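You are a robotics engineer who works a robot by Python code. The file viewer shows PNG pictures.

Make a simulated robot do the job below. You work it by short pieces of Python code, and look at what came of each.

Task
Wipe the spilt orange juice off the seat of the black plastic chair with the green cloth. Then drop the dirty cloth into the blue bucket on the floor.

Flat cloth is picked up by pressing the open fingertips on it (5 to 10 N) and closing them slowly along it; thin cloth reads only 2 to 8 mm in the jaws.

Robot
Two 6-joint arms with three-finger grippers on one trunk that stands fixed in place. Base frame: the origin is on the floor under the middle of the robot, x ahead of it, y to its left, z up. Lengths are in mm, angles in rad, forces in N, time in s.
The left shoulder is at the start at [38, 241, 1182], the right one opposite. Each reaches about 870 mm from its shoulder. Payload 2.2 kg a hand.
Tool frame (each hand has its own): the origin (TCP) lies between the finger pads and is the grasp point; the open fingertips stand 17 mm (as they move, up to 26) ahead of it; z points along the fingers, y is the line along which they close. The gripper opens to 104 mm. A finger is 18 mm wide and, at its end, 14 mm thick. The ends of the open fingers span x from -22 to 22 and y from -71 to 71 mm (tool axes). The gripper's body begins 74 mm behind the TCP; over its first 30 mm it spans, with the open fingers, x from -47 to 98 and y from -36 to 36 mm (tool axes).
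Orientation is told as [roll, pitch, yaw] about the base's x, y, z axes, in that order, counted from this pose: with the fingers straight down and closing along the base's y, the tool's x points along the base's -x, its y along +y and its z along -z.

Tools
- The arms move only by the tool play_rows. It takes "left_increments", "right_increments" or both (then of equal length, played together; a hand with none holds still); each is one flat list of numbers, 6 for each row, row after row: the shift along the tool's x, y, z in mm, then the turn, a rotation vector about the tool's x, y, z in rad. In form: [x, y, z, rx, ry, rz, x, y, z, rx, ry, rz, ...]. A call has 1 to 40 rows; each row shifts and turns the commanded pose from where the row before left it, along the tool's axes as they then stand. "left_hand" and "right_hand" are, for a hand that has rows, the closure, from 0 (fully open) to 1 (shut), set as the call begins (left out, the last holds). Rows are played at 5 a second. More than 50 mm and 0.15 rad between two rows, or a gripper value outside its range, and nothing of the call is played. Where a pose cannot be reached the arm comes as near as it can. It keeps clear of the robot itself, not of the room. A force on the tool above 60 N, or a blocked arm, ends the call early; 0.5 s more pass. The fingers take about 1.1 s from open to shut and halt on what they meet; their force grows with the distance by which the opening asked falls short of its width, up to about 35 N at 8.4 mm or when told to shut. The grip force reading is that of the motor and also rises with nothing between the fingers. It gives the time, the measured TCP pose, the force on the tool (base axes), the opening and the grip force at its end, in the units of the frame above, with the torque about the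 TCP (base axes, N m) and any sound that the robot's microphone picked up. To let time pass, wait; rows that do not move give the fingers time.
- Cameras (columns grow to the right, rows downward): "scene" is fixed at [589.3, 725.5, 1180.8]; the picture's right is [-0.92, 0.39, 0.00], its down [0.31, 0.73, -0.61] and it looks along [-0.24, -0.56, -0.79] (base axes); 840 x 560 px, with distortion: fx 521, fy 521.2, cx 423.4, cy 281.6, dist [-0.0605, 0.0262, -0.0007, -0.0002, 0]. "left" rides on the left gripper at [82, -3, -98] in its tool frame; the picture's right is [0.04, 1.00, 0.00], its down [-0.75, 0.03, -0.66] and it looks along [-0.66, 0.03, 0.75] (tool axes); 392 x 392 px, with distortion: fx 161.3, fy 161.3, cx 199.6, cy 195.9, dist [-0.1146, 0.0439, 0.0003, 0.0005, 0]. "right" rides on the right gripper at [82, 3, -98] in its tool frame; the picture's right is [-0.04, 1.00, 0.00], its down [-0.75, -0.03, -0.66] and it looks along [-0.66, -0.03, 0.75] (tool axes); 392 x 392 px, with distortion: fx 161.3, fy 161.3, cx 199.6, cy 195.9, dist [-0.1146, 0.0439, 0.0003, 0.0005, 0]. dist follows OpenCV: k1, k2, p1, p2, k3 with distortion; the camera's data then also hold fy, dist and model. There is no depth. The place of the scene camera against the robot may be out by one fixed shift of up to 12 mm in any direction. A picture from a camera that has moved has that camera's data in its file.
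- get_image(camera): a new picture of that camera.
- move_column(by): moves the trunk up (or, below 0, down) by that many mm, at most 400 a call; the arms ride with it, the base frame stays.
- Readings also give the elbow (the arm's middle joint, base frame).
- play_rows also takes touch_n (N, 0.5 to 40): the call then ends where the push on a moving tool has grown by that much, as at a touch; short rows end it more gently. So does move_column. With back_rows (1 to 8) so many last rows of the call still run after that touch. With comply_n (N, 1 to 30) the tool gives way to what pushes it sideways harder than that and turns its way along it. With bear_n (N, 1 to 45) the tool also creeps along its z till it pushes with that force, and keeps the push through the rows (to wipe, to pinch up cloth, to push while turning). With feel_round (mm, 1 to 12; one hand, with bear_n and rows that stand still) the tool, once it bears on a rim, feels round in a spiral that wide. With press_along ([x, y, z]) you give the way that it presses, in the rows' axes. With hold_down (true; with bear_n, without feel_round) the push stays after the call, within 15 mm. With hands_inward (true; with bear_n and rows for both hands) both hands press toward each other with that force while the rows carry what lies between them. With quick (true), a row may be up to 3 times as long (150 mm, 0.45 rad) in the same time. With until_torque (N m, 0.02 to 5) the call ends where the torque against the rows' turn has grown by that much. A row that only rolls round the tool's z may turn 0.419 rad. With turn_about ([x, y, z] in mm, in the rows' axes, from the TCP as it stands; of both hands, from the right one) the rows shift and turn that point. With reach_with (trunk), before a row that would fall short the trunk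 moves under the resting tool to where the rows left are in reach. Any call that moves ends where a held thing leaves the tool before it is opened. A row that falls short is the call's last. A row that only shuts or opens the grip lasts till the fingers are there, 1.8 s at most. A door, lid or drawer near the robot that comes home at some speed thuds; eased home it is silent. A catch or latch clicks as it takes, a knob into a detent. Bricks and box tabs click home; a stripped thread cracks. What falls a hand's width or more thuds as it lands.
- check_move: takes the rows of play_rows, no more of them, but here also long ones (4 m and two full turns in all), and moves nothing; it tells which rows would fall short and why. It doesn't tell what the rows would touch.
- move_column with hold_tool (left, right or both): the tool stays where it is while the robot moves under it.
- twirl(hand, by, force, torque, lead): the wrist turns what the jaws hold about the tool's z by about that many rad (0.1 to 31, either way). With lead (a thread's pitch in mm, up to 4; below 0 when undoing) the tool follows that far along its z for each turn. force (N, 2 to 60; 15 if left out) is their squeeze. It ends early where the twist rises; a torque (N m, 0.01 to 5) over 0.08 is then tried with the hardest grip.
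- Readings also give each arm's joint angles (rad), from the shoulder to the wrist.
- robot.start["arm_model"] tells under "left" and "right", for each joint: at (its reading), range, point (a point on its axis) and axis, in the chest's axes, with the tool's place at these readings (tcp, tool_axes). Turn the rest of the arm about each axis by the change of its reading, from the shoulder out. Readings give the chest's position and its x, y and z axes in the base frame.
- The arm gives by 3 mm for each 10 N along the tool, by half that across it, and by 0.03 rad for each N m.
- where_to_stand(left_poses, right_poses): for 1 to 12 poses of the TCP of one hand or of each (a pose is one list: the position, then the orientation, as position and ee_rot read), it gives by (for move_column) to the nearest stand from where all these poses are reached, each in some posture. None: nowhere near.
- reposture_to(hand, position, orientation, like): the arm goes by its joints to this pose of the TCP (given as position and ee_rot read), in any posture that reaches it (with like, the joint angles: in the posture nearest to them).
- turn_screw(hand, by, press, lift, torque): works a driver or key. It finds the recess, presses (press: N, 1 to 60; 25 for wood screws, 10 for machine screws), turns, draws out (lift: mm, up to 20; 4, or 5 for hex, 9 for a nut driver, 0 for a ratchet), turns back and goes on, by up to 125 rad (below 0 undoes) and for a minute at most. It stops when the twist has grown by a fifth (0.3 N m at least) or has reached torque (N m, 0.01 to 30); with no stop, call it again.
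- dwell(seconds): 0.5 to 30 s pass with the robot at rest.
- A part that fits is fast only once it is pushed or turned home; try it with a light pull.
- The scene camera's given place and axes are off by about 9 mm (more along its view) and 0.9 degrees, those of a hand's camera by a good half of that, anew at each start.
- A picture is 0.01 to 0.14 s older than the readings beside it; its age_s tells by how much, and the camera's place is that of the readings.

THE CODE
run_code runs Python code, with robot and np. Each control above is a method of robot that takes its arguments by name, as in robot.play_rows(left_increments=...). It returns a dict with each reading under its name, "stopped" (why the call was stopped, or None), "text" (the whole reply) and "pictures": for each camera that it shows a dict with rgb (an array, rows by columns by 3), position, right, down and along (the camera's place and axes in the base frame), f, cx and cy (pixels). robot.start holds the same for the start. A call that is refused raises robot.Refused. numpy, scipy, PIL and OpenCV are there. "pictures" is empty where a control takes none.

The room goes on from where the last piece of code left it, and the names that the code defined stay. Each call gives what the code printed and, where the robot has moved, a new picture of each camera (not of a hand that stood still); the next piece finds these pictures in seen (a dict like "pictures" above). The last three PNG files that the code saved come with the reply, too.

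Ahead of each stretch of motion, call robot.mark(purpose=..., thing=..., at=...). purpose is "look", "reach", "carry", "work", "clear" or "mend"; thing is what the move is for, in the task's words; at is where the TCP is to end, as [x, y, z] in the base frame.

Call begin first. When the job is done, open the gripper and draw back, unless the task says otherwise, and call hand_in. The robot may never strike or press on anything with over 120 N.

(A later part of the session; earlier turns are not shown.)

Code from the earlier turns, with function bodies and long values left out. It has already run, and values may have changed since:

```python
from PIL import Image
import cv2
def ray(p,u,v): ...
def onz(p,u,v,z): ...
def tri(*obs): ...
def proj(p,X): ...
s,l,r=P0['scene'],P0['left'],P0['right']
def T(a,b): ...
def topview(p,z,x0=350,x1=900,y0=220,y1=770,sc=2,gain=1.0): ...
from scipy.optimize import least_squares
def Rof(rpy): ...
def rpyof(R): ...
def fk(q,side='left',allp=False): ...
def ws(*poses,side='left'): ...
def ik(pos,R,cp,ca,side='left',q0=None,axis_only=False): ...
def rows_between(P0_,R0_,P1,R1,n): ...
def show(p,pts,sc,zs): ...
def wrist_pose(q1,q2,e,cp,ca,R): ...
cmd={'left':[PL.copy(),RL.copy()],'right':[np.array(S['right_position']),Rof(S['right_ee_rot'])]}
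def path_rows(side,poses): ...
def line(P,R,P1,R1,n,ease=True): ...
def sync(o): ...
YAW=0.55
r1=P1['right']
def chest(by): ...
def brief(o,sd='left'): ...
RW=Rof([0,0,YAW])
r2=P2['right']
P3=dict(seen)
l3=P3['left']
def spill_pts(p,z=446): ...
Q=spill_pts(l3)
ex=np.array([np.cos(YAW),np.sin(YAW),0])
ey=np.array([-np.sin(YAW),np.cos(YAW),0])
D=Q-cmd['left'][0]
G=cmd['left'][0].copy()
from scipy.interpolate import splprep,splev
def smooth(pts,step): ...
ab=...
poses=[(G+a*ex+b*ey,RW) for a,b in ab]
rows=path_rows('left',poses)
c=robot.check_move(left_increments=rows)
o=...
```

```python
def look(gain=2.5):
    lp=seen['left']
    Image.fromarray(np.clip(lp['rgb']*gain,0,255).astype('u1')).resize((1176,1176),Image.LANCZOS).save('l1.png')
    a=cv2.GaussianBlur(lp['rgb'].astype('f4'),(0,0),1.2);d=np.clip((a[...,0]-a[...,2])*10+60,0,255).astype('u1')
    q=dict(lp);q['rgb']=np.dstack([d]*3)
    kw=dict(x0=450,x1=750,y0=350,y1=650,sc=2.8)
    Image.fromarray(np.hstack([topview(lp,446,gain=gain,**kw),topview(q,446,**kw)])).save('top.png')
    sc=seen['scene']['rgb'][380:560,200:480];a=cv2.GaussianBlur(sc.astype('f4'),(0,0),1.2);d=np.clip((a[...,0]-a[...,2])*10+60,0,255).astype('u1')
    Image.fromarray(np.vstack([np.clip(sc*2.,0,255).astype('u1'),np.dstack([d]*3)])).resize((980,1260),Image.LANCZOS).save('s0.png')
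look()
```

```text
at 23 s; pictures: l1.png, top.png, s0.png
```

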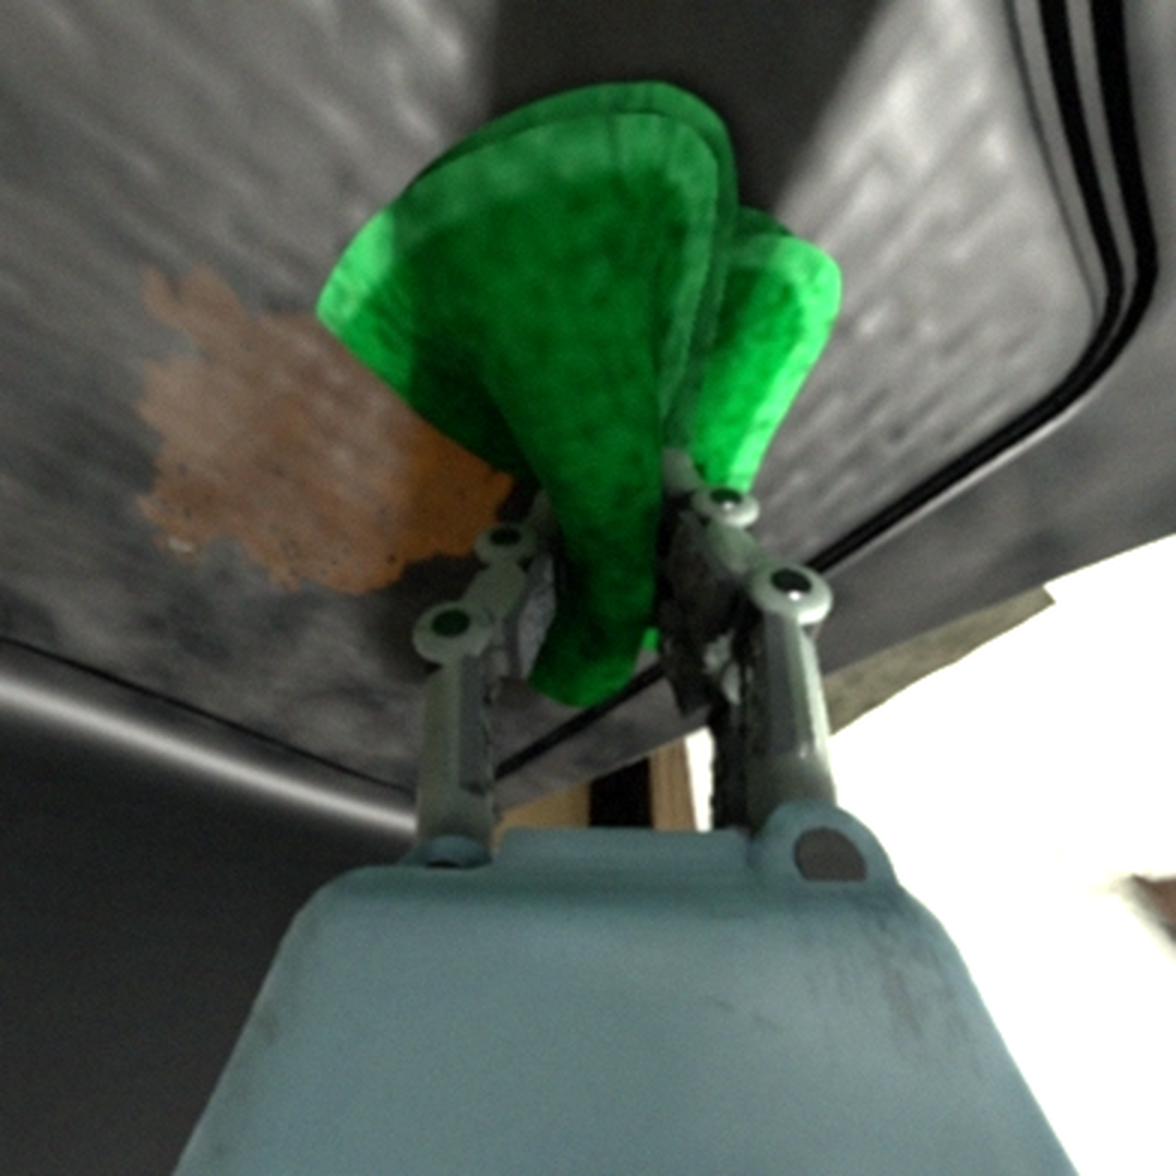

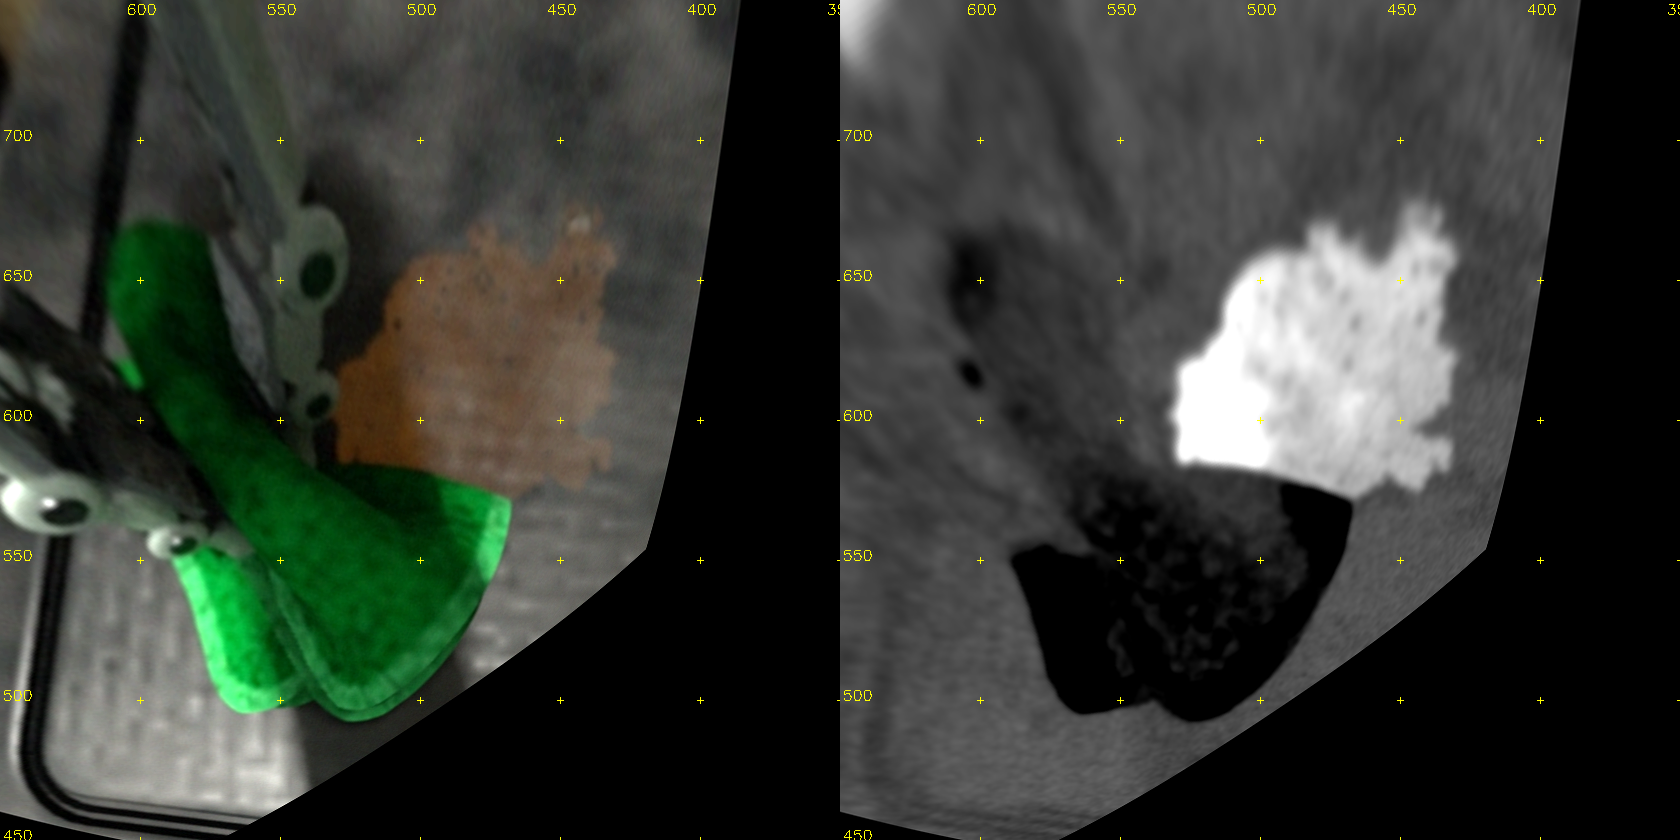

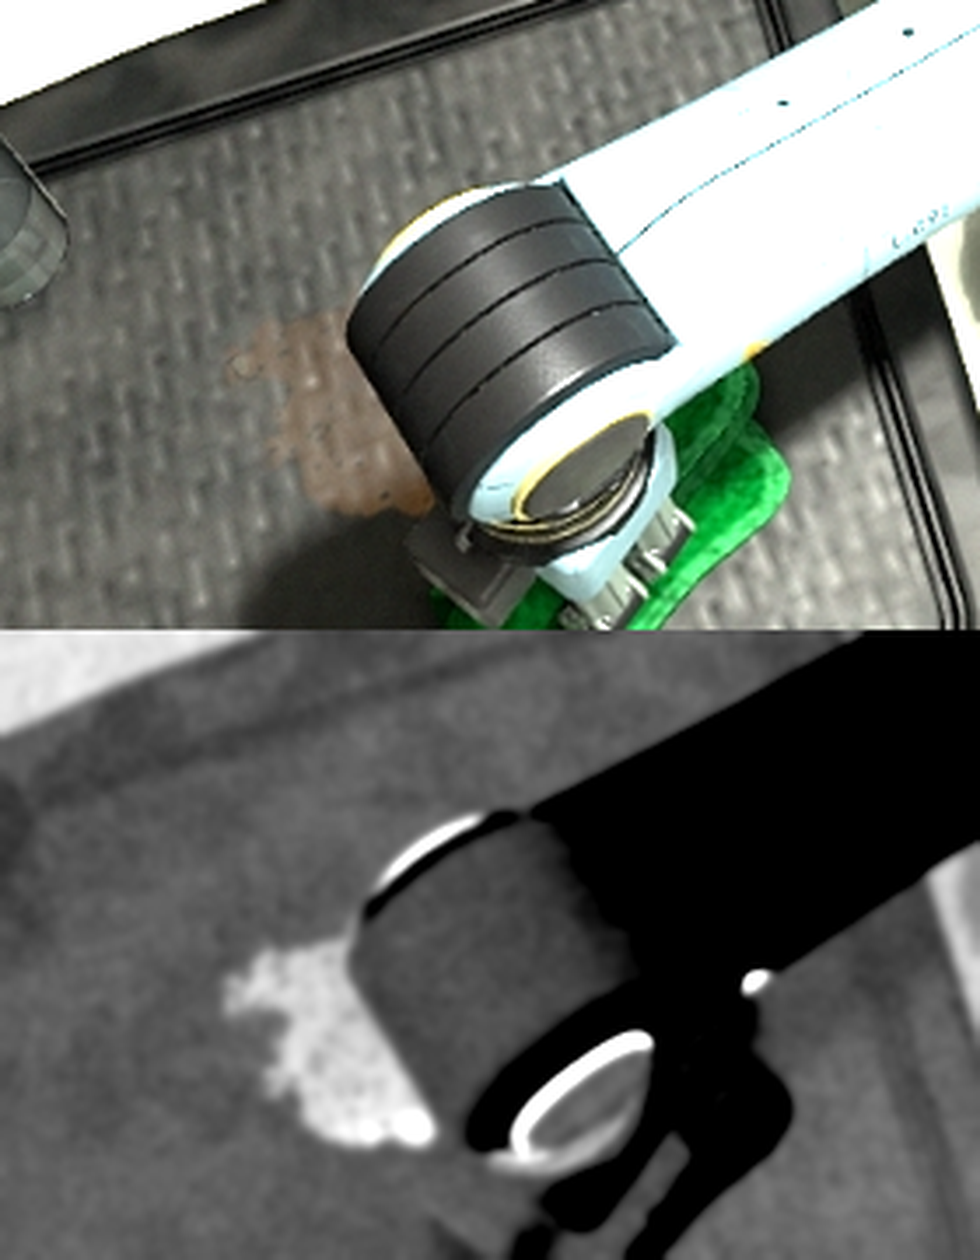

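```python
s2=dict(s);s2['position']=s['position']+np.array([-27,-7,0])
print('trigger',tri((s2,150,431),(l,558/3,800/3)),'neck',tri((s2,159,397),(l,519/3,802/3)),tri((l,519/3,802/3),(r,1160/3,820/3)))
def wipe(abpts,step,bear):
    P=cmd['left'][0];cmd['left'][1]=RW;G0=np.array([G[0],G[1],P[2]])
    ab=smooth([((P-G0)@ex,(P-G0)@ey)]+abpts,step)
    poses=[(G0+a*ex+b*ey,RW) for a,b in ab];X=np.array([p for p,_ in poses]);print(len(poses),X.min(0).round(),X.max(0).round())
    rows=path_rows('left',poses)
    c=robot.check_move(left_increments=rows[:240]);print(c['text'])
    assert 'every row' in c['text']
    robot.mark(purpose='work',thing='spilt orange juice on the seat of the black plastic chair',at=[float(v) for v in poses[-1][0].round()])
    for i in range(0,len(rows),240):
        o=robot.play_rows(left_increments=rows[i:i+240],bear_n=bear);brief(o)
        if o['stopped']: print(o['text']);break
    sync(o);return o
trig=tri((s2,150,431),(l,558/3,800/3))[0]
print('clear',np.linalg.norm((G+70*ex-165*ey-trig)[:2]))
if np.linalg.norm((G+70*ex-165*ey-trig)[:2])>90:
    o=wipe([(30,-35),(6,-70),(-2,-110),(4,-145),(22,-158),(30,-130),(34,-90),(40,-52),(54,-42),(56,-80),(52,-120),(50,-155),(60,-172),(73,-158),(77,-125),(76,-90),(68,-50),(56,-12)],14,9)
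    print(o['text'][-300:])
```

```text
trigger (array([763.5, 398.7, 612.7]), [4.2, 4.2]) neck (array([746.8, 363.3, 622.5]), [2.3, 2.3]) (array([766.5, 362.6, 611.4]), [0.6, 0.6])
clear 105.4060053507391
44 [563. 424. 475.] [668. 568. 475.]
every row is in reach
t 31.8 stop: None | pos [617.3, 529.0, 474.3] rot [-0.004, -0.007, 0.549] F [3.0, -2.5, 8.3] T [-0.04, -0.09, -0.03] w 14.2 g 30.7 q [1.063, 0.613, 0.0, 1.147, 0.504, -1.833, 0.302] elbow [316.2, 436.6, 630.3]
t 33.1 stop: None | pos [576.9, 566.4, 473.6] rot [-0.004, -0.007, 0.549] F [4.0, -3.7, 8.5] T [-0.05, -0.08, -0.05] w 14.2 g 30.9 q [0.941, 0.749, 0.0, 1.23, 0.663, -1.81, 0.312] elbow [276.8, 475.4, 632.1]
0.0, 2.409, 0.0, -1.911, 0.0]
right_elbow: [-9.9, -240.5, 521.4]
left joints allow a turn about the tool's z of: [3.316, -2.618]
trunk travel left (down, up): [-37.0, 705.0]
chest position: [108.6, -0.9, 844.2]
chest axes: [[0.9081, 0.0001, -0.4188], [0.0002, 1.0, 0.0007], [0.4188, -0.0007, 0.9081]]
at 33 s; pictures: scene, left
```

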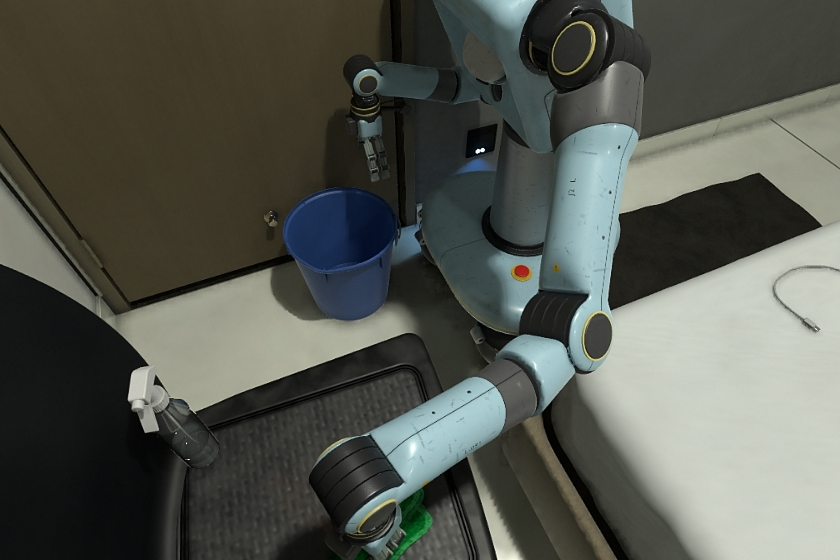

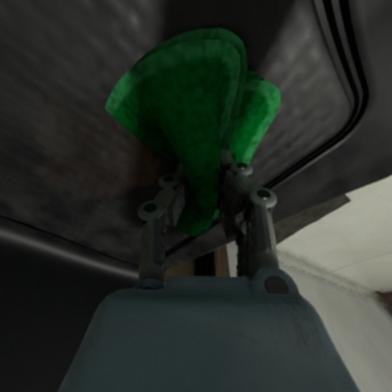

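```python
look()
```

```text
at 33 s; pictures: l1.png, top.png, s0.png
```

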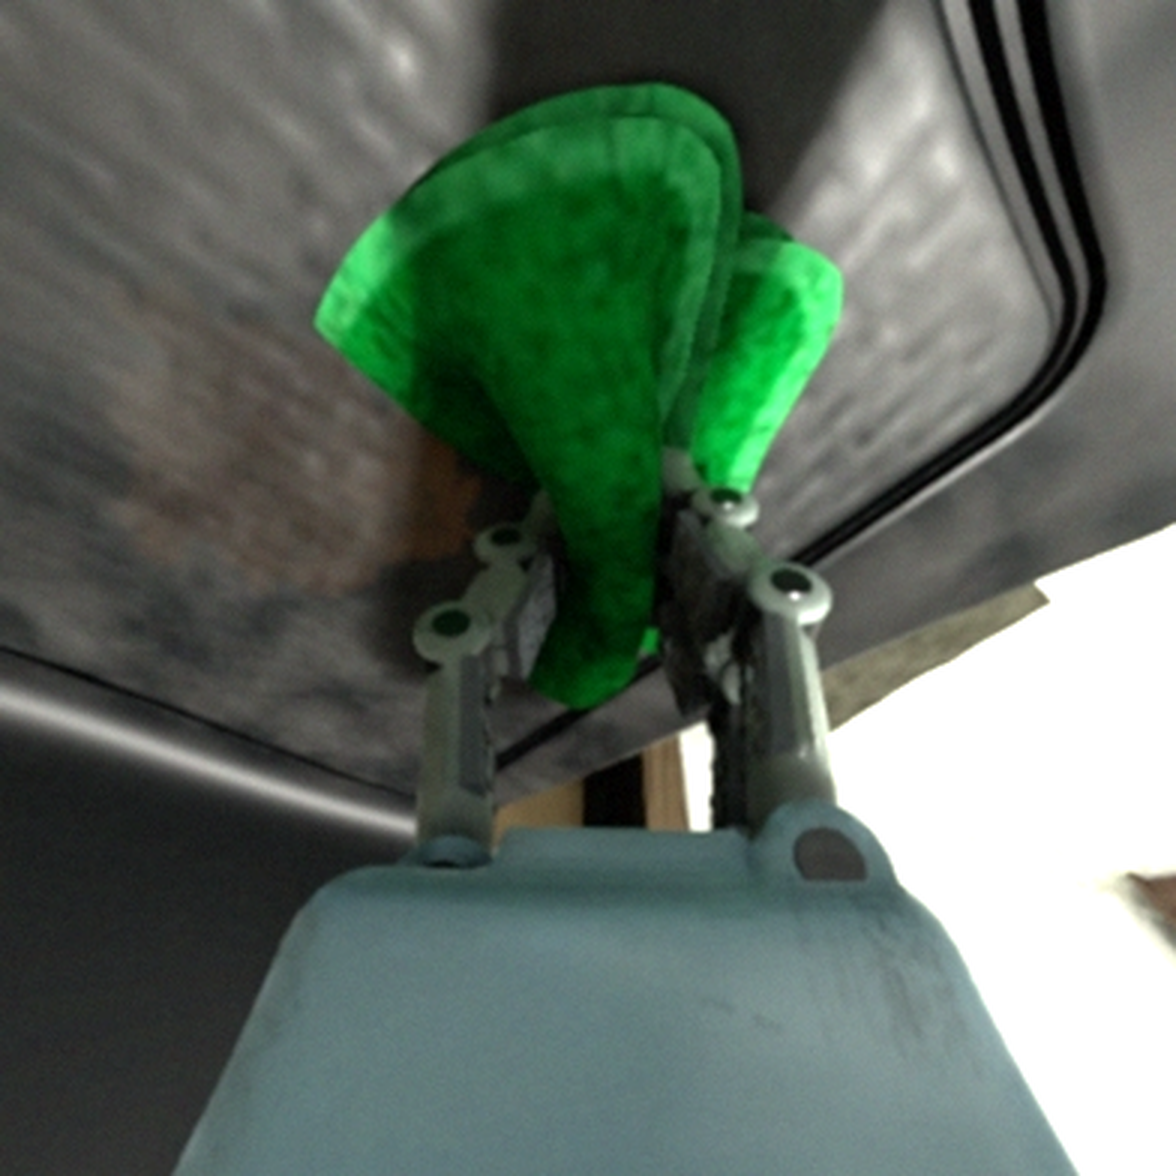

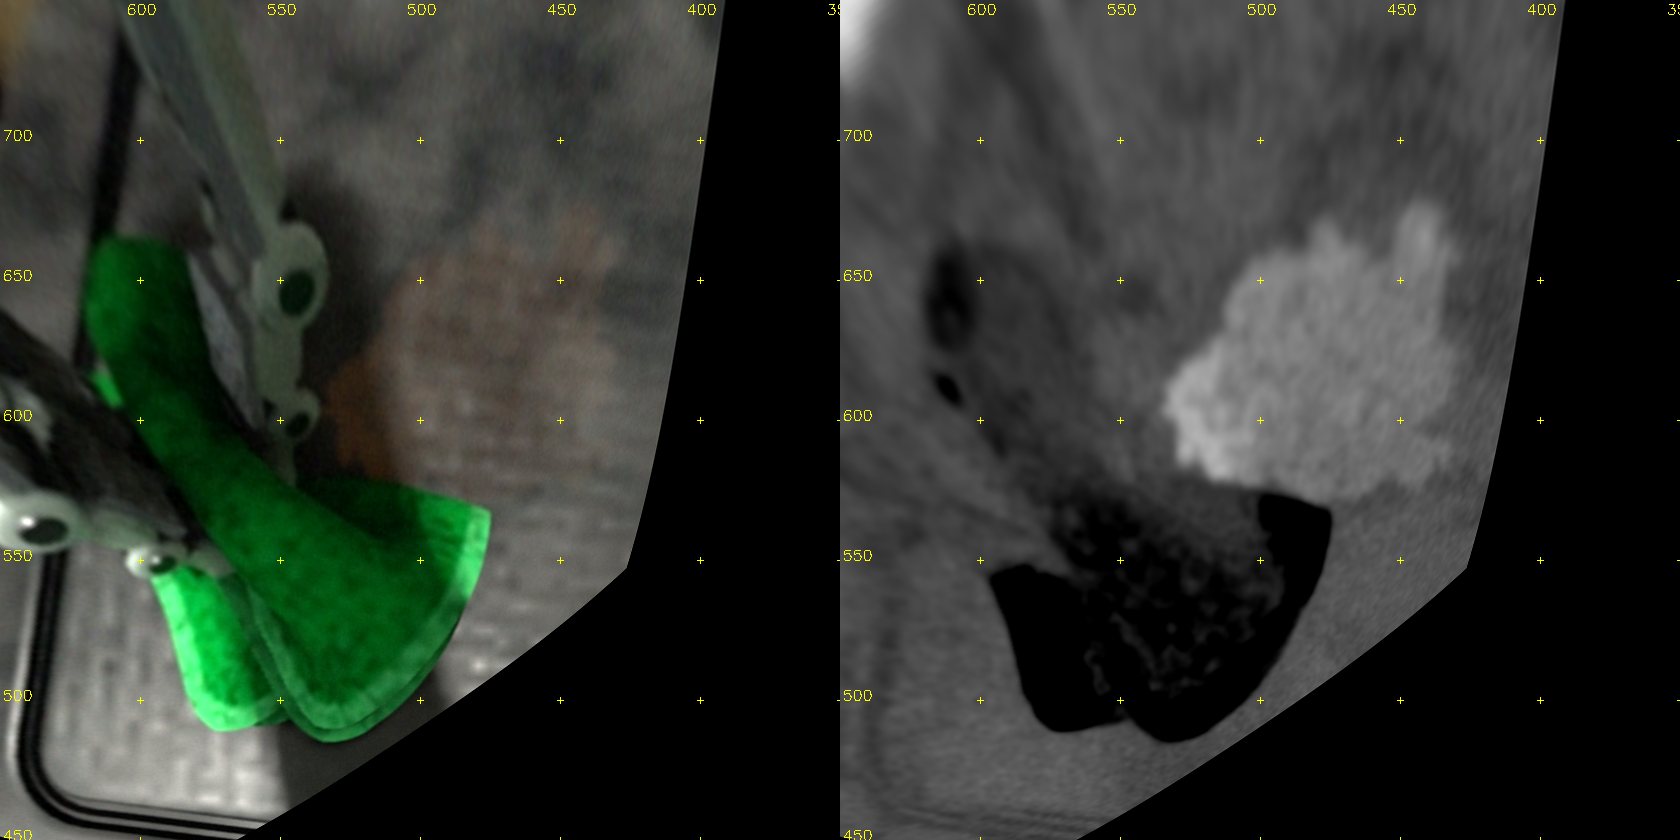

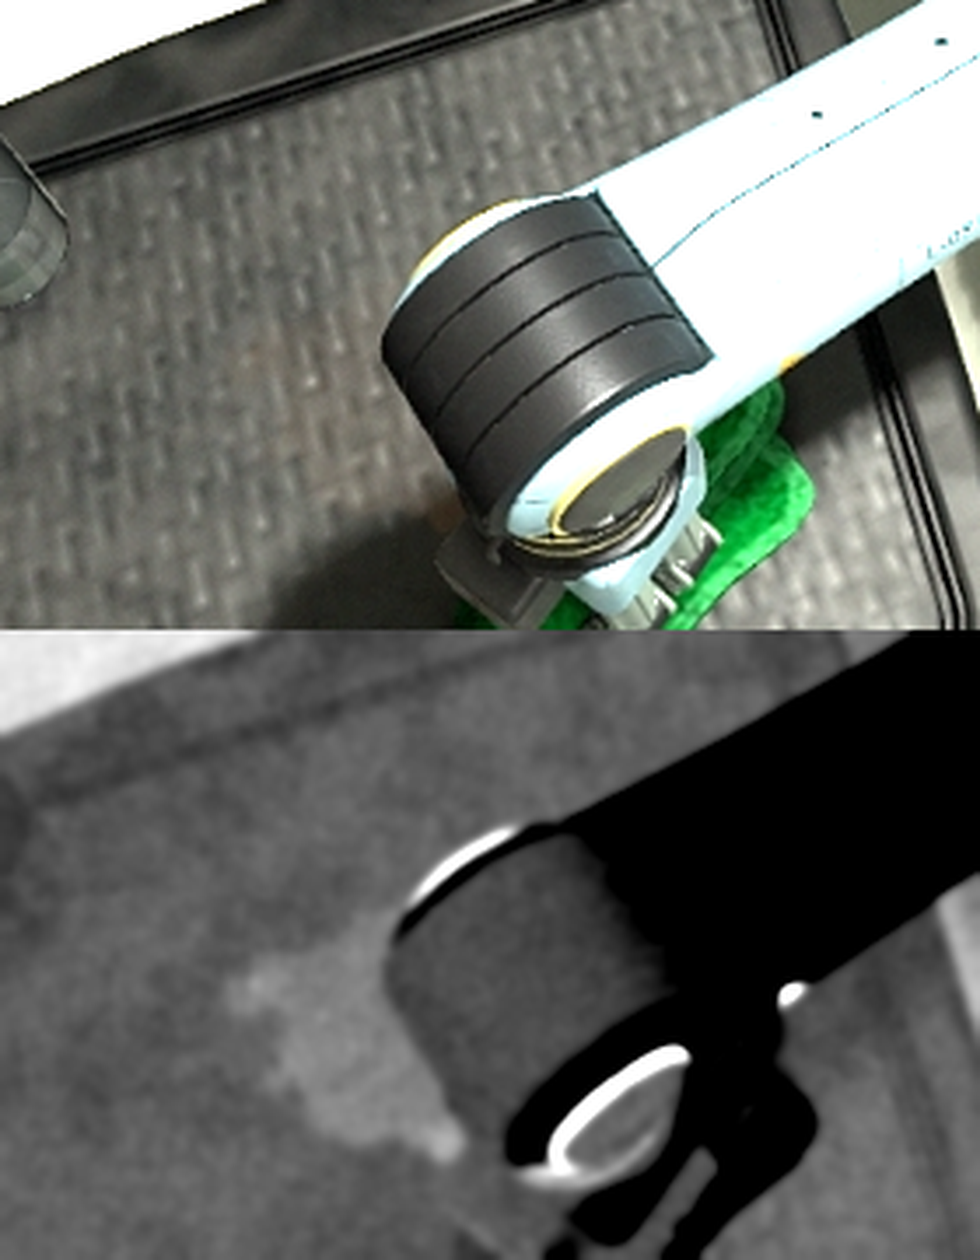

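```python
o=wipe([(40,-42),(14,-75),(0,-112),(4,-145),(22,-158),(30,-130),(34,-90),(40,-52),(54,-42),(56,-80),(52,-120),(50,-155),(60,-172),(73,-158),(77,-125),(75,-90),(64,-50),(52,-12)],15.6,9)
```

```text
39 [573. 425. 474.] [668. 566. 474.]
every row is in reach
t 41.6 stop: None | pos [573.5, 566.3, 474.1] rot [-0.003, -0.008, 0.549] F [3.5, -2.5, 8.5] T [0.01, -0.09, -0.03] w 14.2 g 30.7 q [0.923, 0.759, 0.0, 1.251, 0.679, -1.813, 0.325] elbow [268.9, 476.4, 629.1]
at 42 s; pictures: scene, left
```

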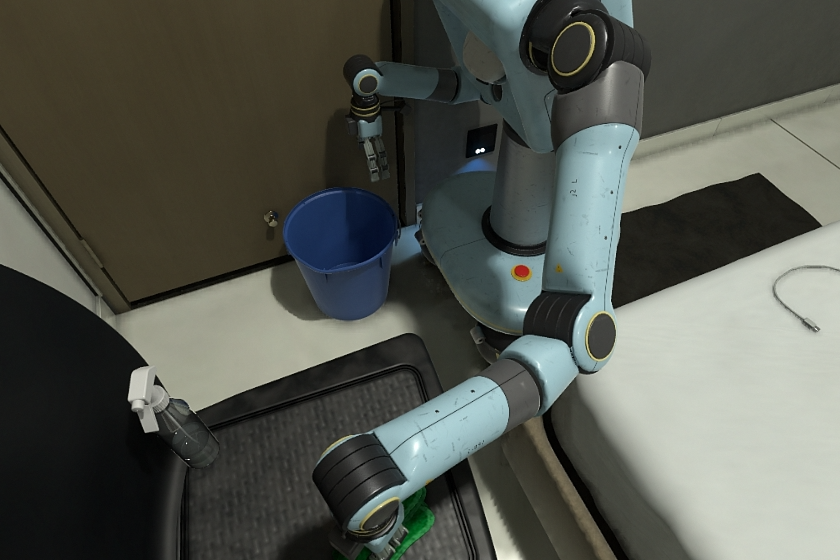

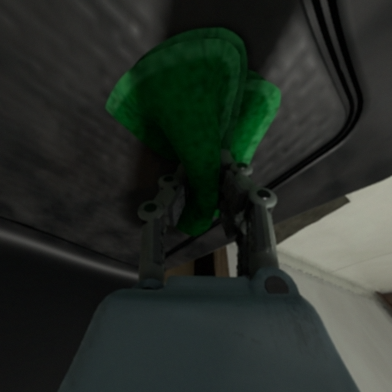

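```python
look()
```

```text
at 42 s; pictures: l1.png, top.png, s0.png
```

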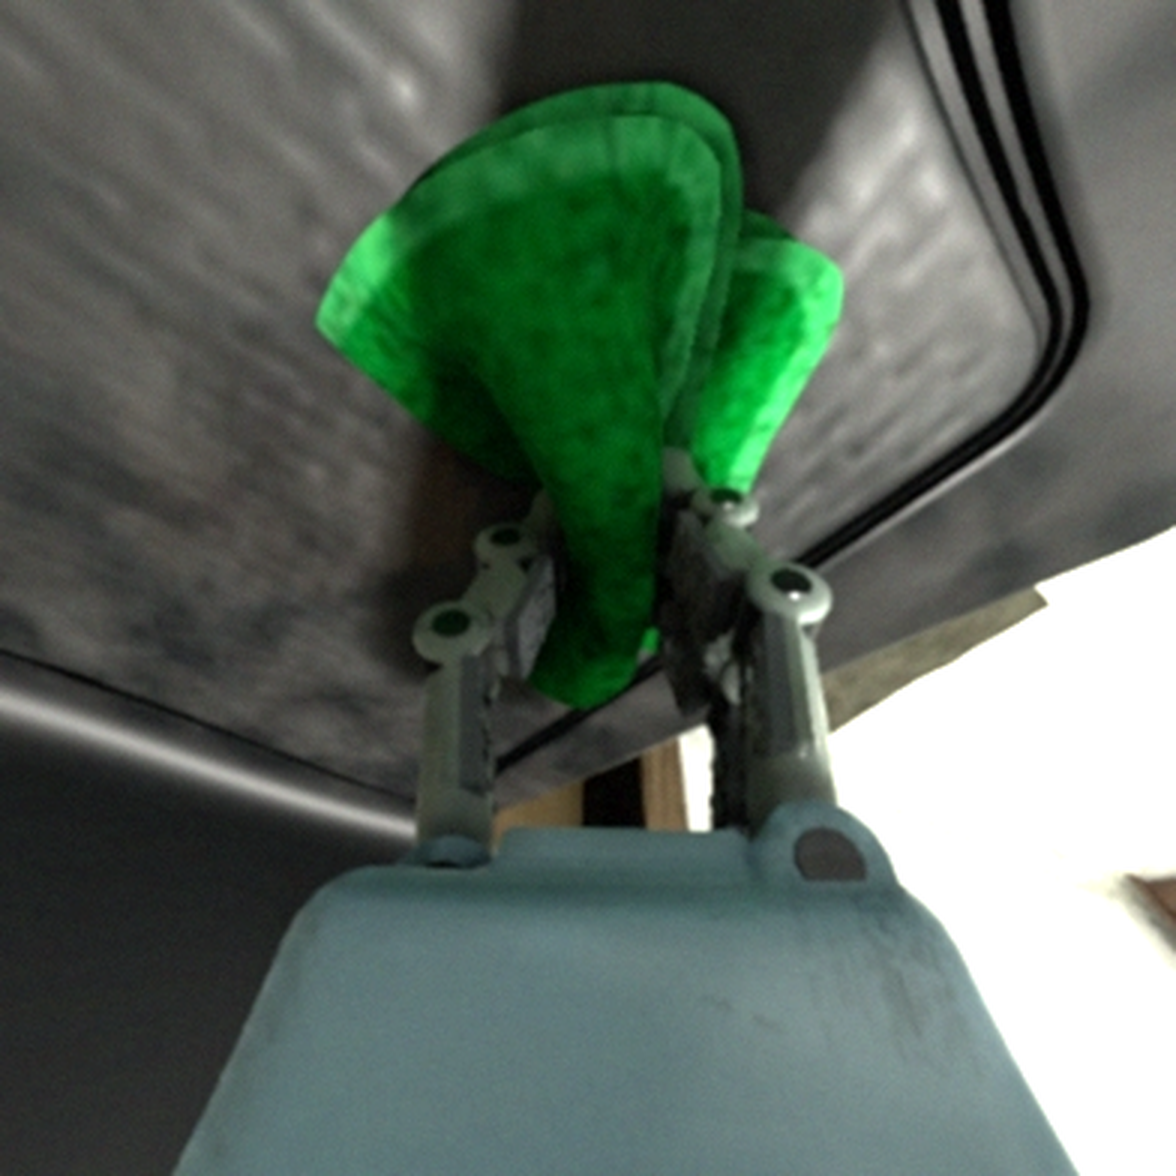

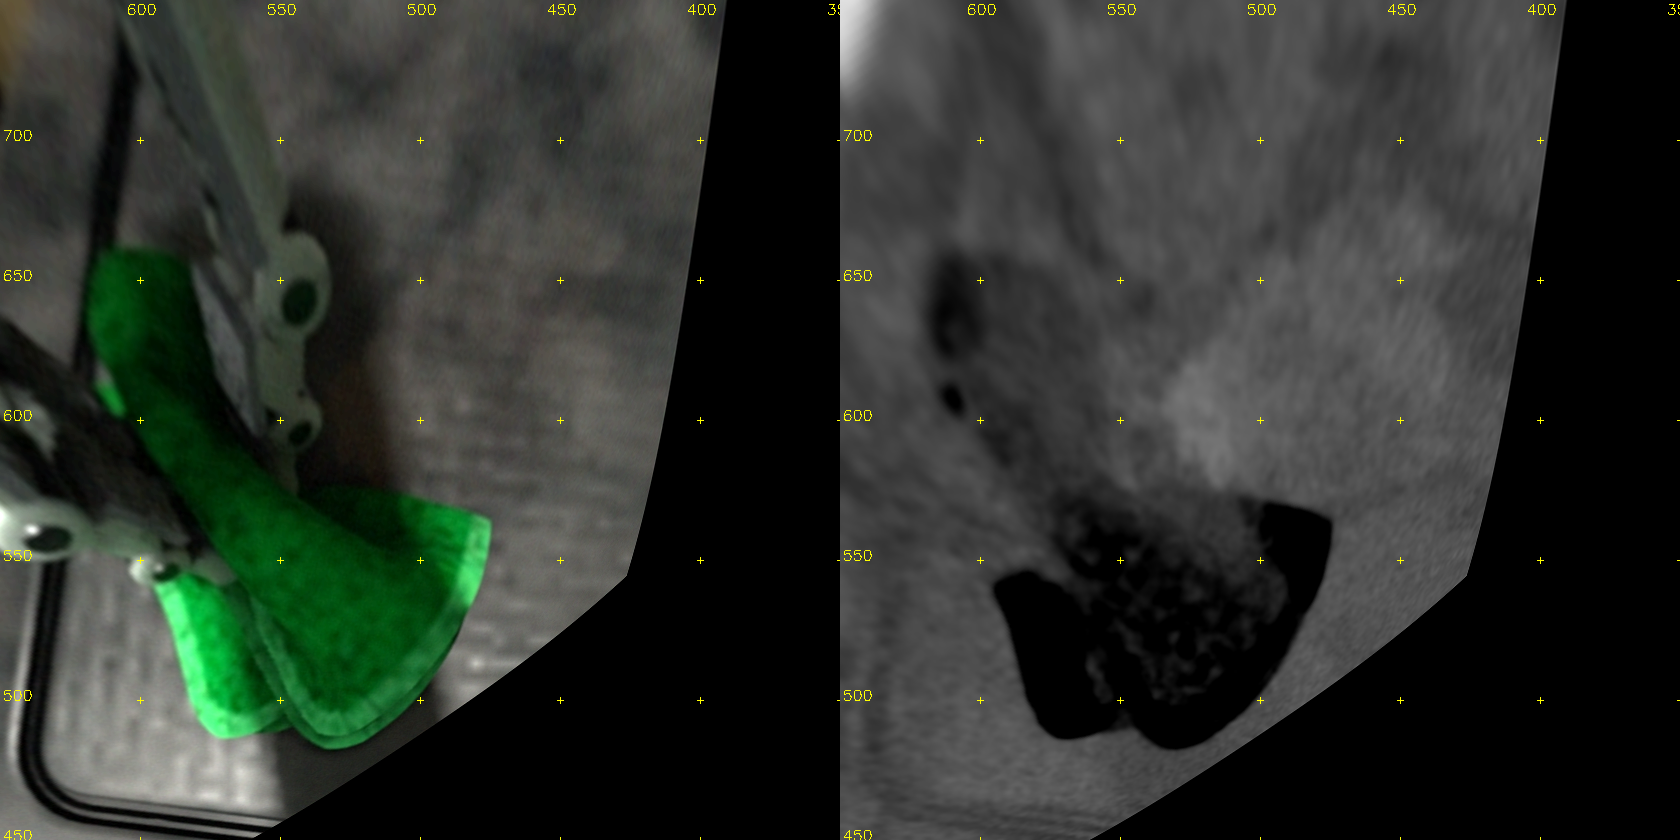

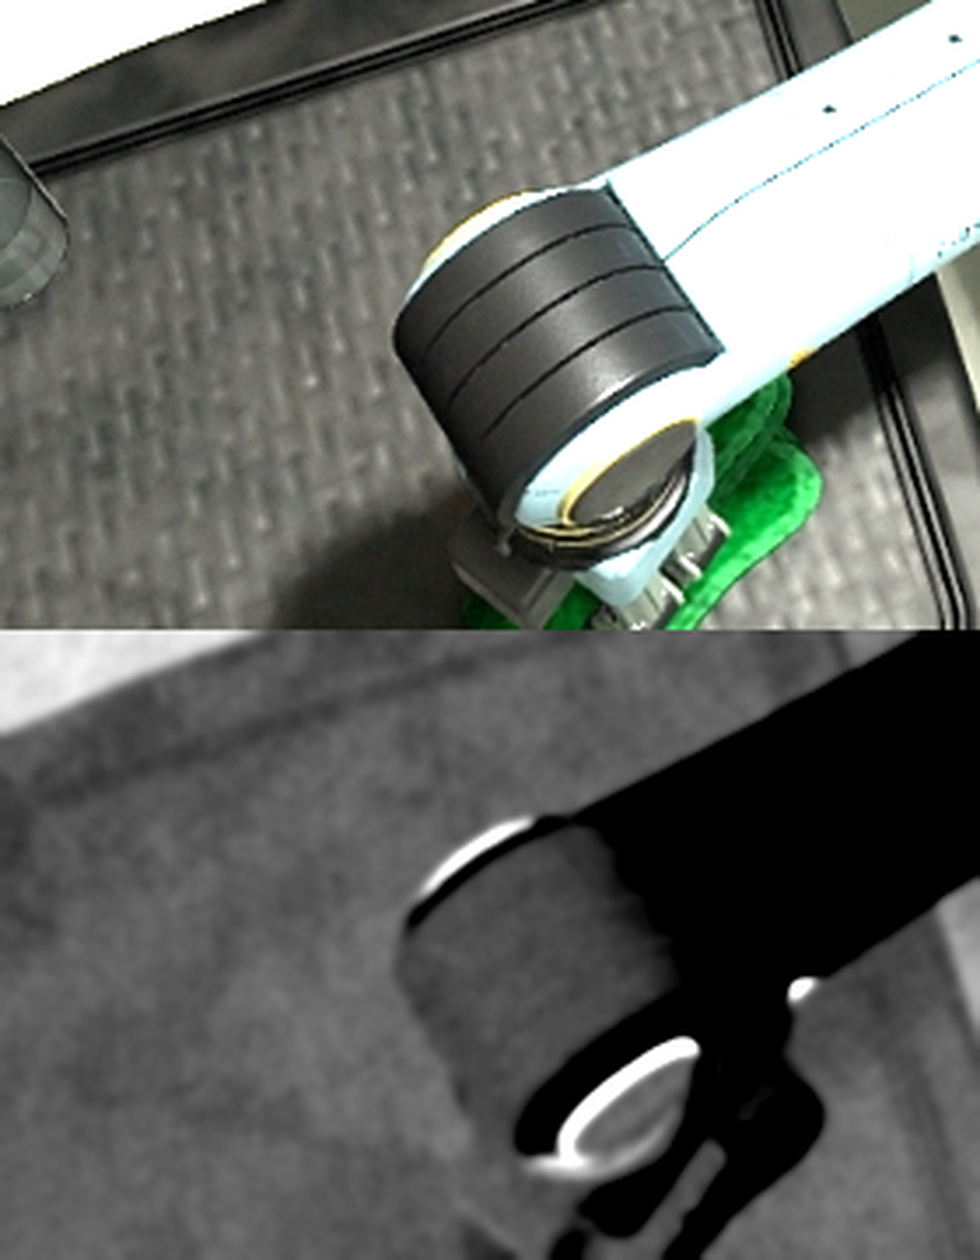

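```python
o=wipe([(57,-50),(67,-100),(72,-150),(60,-170),(46,-150),(46,-100),(54,-60),(48,-32),(37,-52),(27,-90),(14,-122),(-8,-142),(-40,-142)],12,9)
```

```text
40 [563. 407. 474.] [665. 557. 474.]
every row is in reach
t 49.9 stop: None | pos [569.6, 409.7, 473.7] rot [-0.001, -0.019, 0.548] F [4.6, 0.9, 10.4] T [0.11, -0.12, -0.04] w 15.0 g 30.7 q [0.82, 0.499, 0.0, 1.651, 0.51, -2.014, 0.588] elbow [270.6, 402.9, 568.5]
at 50 s; pictures: scene, left
```

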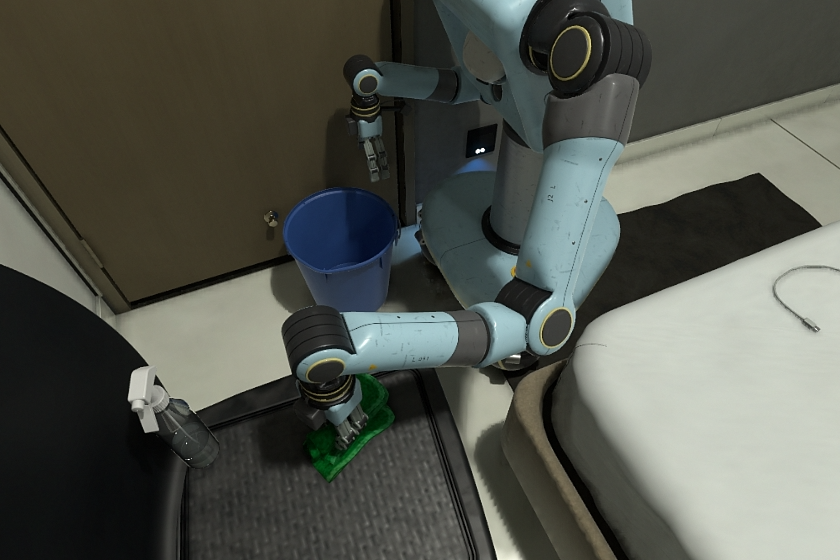

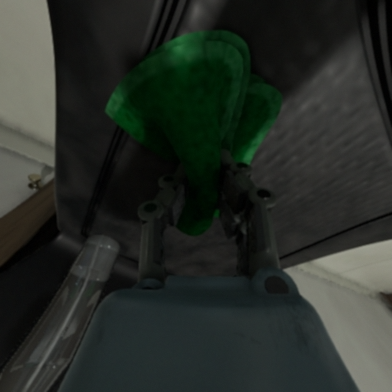

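```python
look()
```

```text
at 50 s; pictures: l1.png, top.png, s0.png
```

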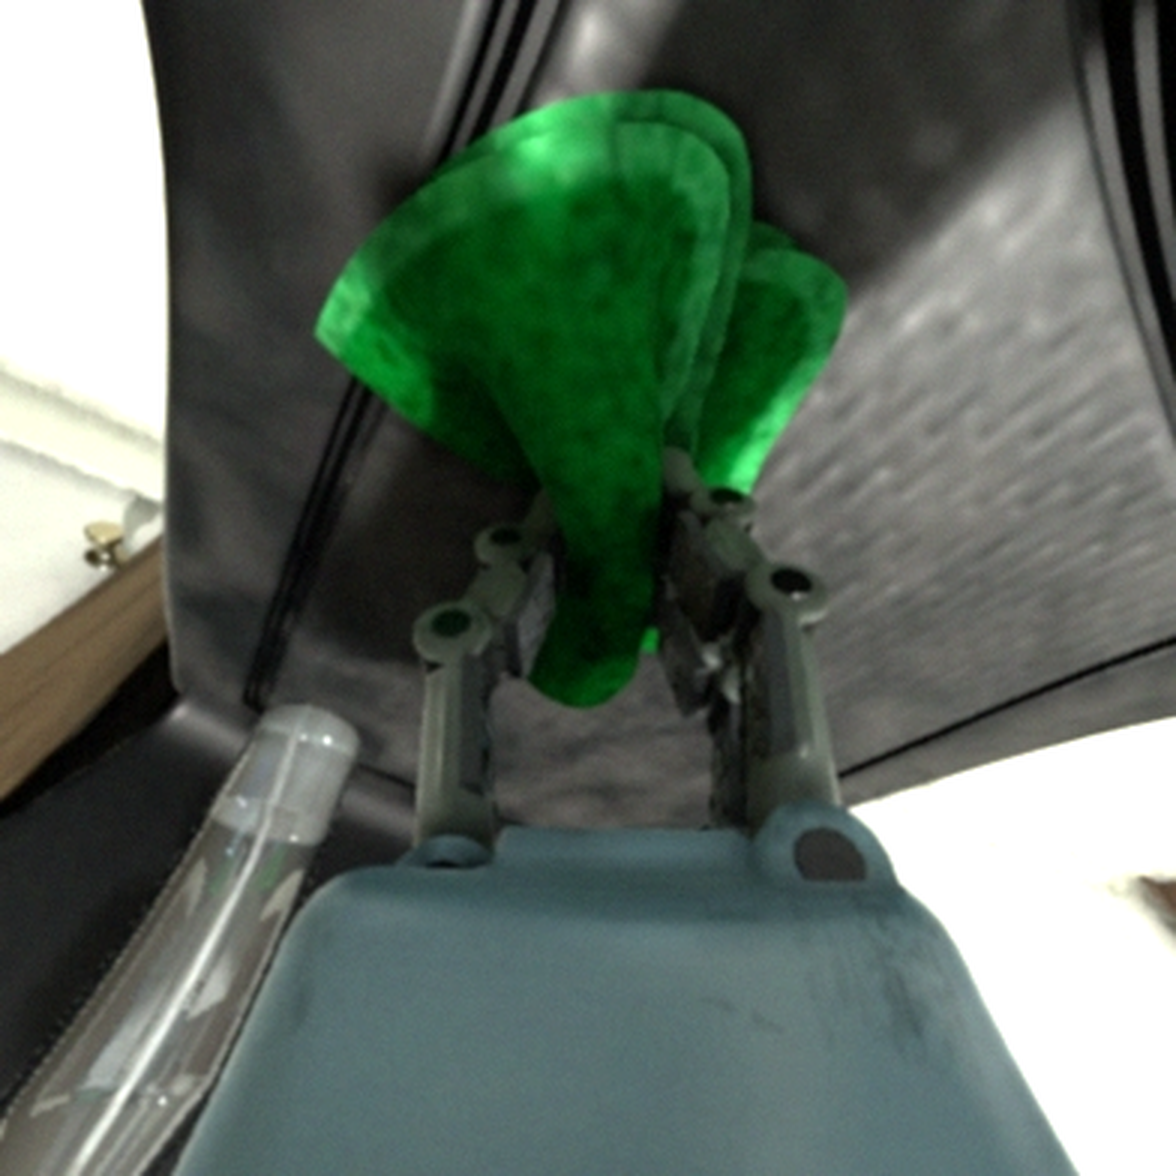

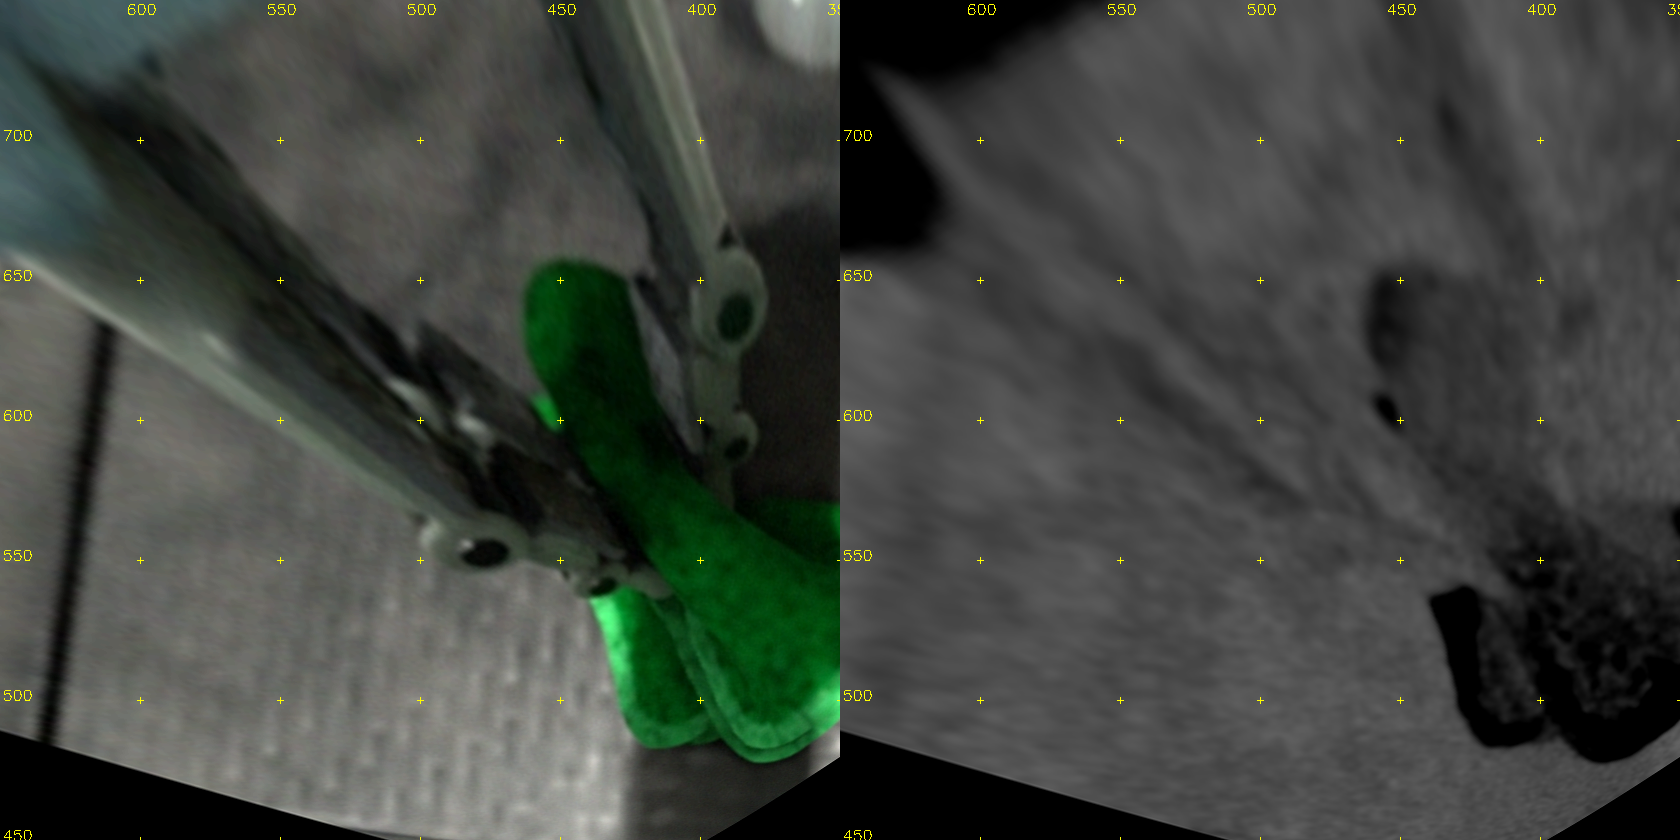

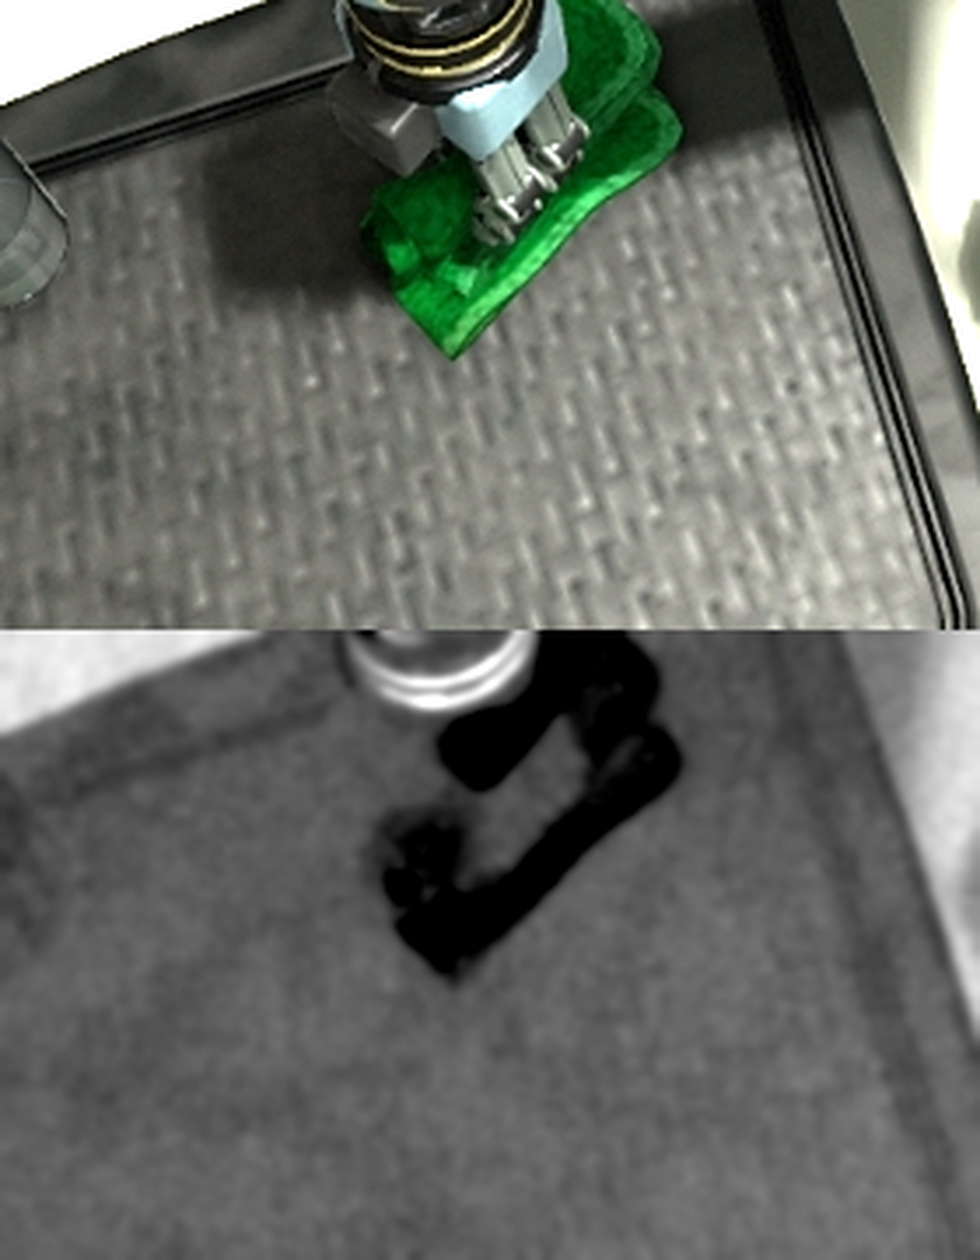

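```python
def rimfit(p,z):
    a=p['rgb'].astype(int);m=((a[...,2]-a[...,0]>22)&(a[...,2]-a[...,1]>18)&(a[...,2]>1.45*a[...,1])).astype('u1')
    m=cv2.morphologyEx(m,cv2.MORPH_CLOSE,np.ones((3,3),'u1'))
    c=max(cv2.findContours(m,cv2.RETR_EXTERNAL,cv2.CHAIN_APPROX_NONE)[0],key=cv2.contourArea)
    Q=np.array([onz(p,u,v,z)[:2] for u,v in cv2.convexHull(c)[:,0]])
    f=least_squares(lambda x:np.linalg.norm(Q-x[:2],axis=1)-x[2],[410,-175,140],loss='cauchy',f_scale=2)
    return f.x.round(1)
for z in (240,250,260,270): print(z,[rimfit(p,z) for p in (r,r1,r2)])
robot.mark(purpose='carry',thing='dirty green cloth to the blue bucket',at=[410,-120,390])
o=robot.move_column(by=120);print(o['text']);sync(o)
```

```text
240 [array([ 409.4, -177.5,  138. ]), array([ 415.3, -177.5,  141.5]), array([ 420.1, -177. ,  145.1])]
250 [array([ 406.1, -178.5,  135.7]), array([ 408.7, -179.5,  136.8]), array([ 411.7, -179.6,  139.1])]
260 [array([ 402.8, -179.6,  133.3]), array([ 402.1, -181.5,  132.1]), array([ 403.2, -182.2,  133.1])]
270 [array([ 399.5, -180.6,  130.9]), array([ 395.5, -183.5,  127.4]), array([ 394.7, -184.7,  127.1])]
clock: 52.1
left_position: [566.3, 409.5, 588.6]
left_ee_rot: [0.002, -0.001, 0.547]
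left_ft_force: [0.3, 0.2, -0.4]
left_ft_torque: [-0.02, -0.02, -0.02]
left_width: 14.3
left_gripper_force: 30.6
left_joint angles: [0.771, 0.421, 0.0, 1.464, 0.396, -1.981, 0.499]
left_elbow: [267.4, 380.0, 703.6]
right_position: [297.6, -240.2, 504.0]
right_ee_rot: [0.003, 0.003, 0.0]
right_ft_force: [0.3, 0.1, -0.1]
right_ft_torque: [0.03, -0.02, 0.01]
right_width: 104.3
right_gripper_force: 0.0
right_joint angles: [-0.106, 0.0, 0.0, 2.316, 0.003, -1.95, 0.002]
right_elbow: [-7.2, -242.9, 629.9]
trunk travel left (down, up): [-157.0, 585.0]
chest position: [67.8, -0.9, 964.7]
chest axes: [[0.9656, 0.0, -0.2601], [0.0, 1.0, -0.0001], [0.2601, 0.0001, 0.9656]]
at 52 s; pictures: scene, right, left
```

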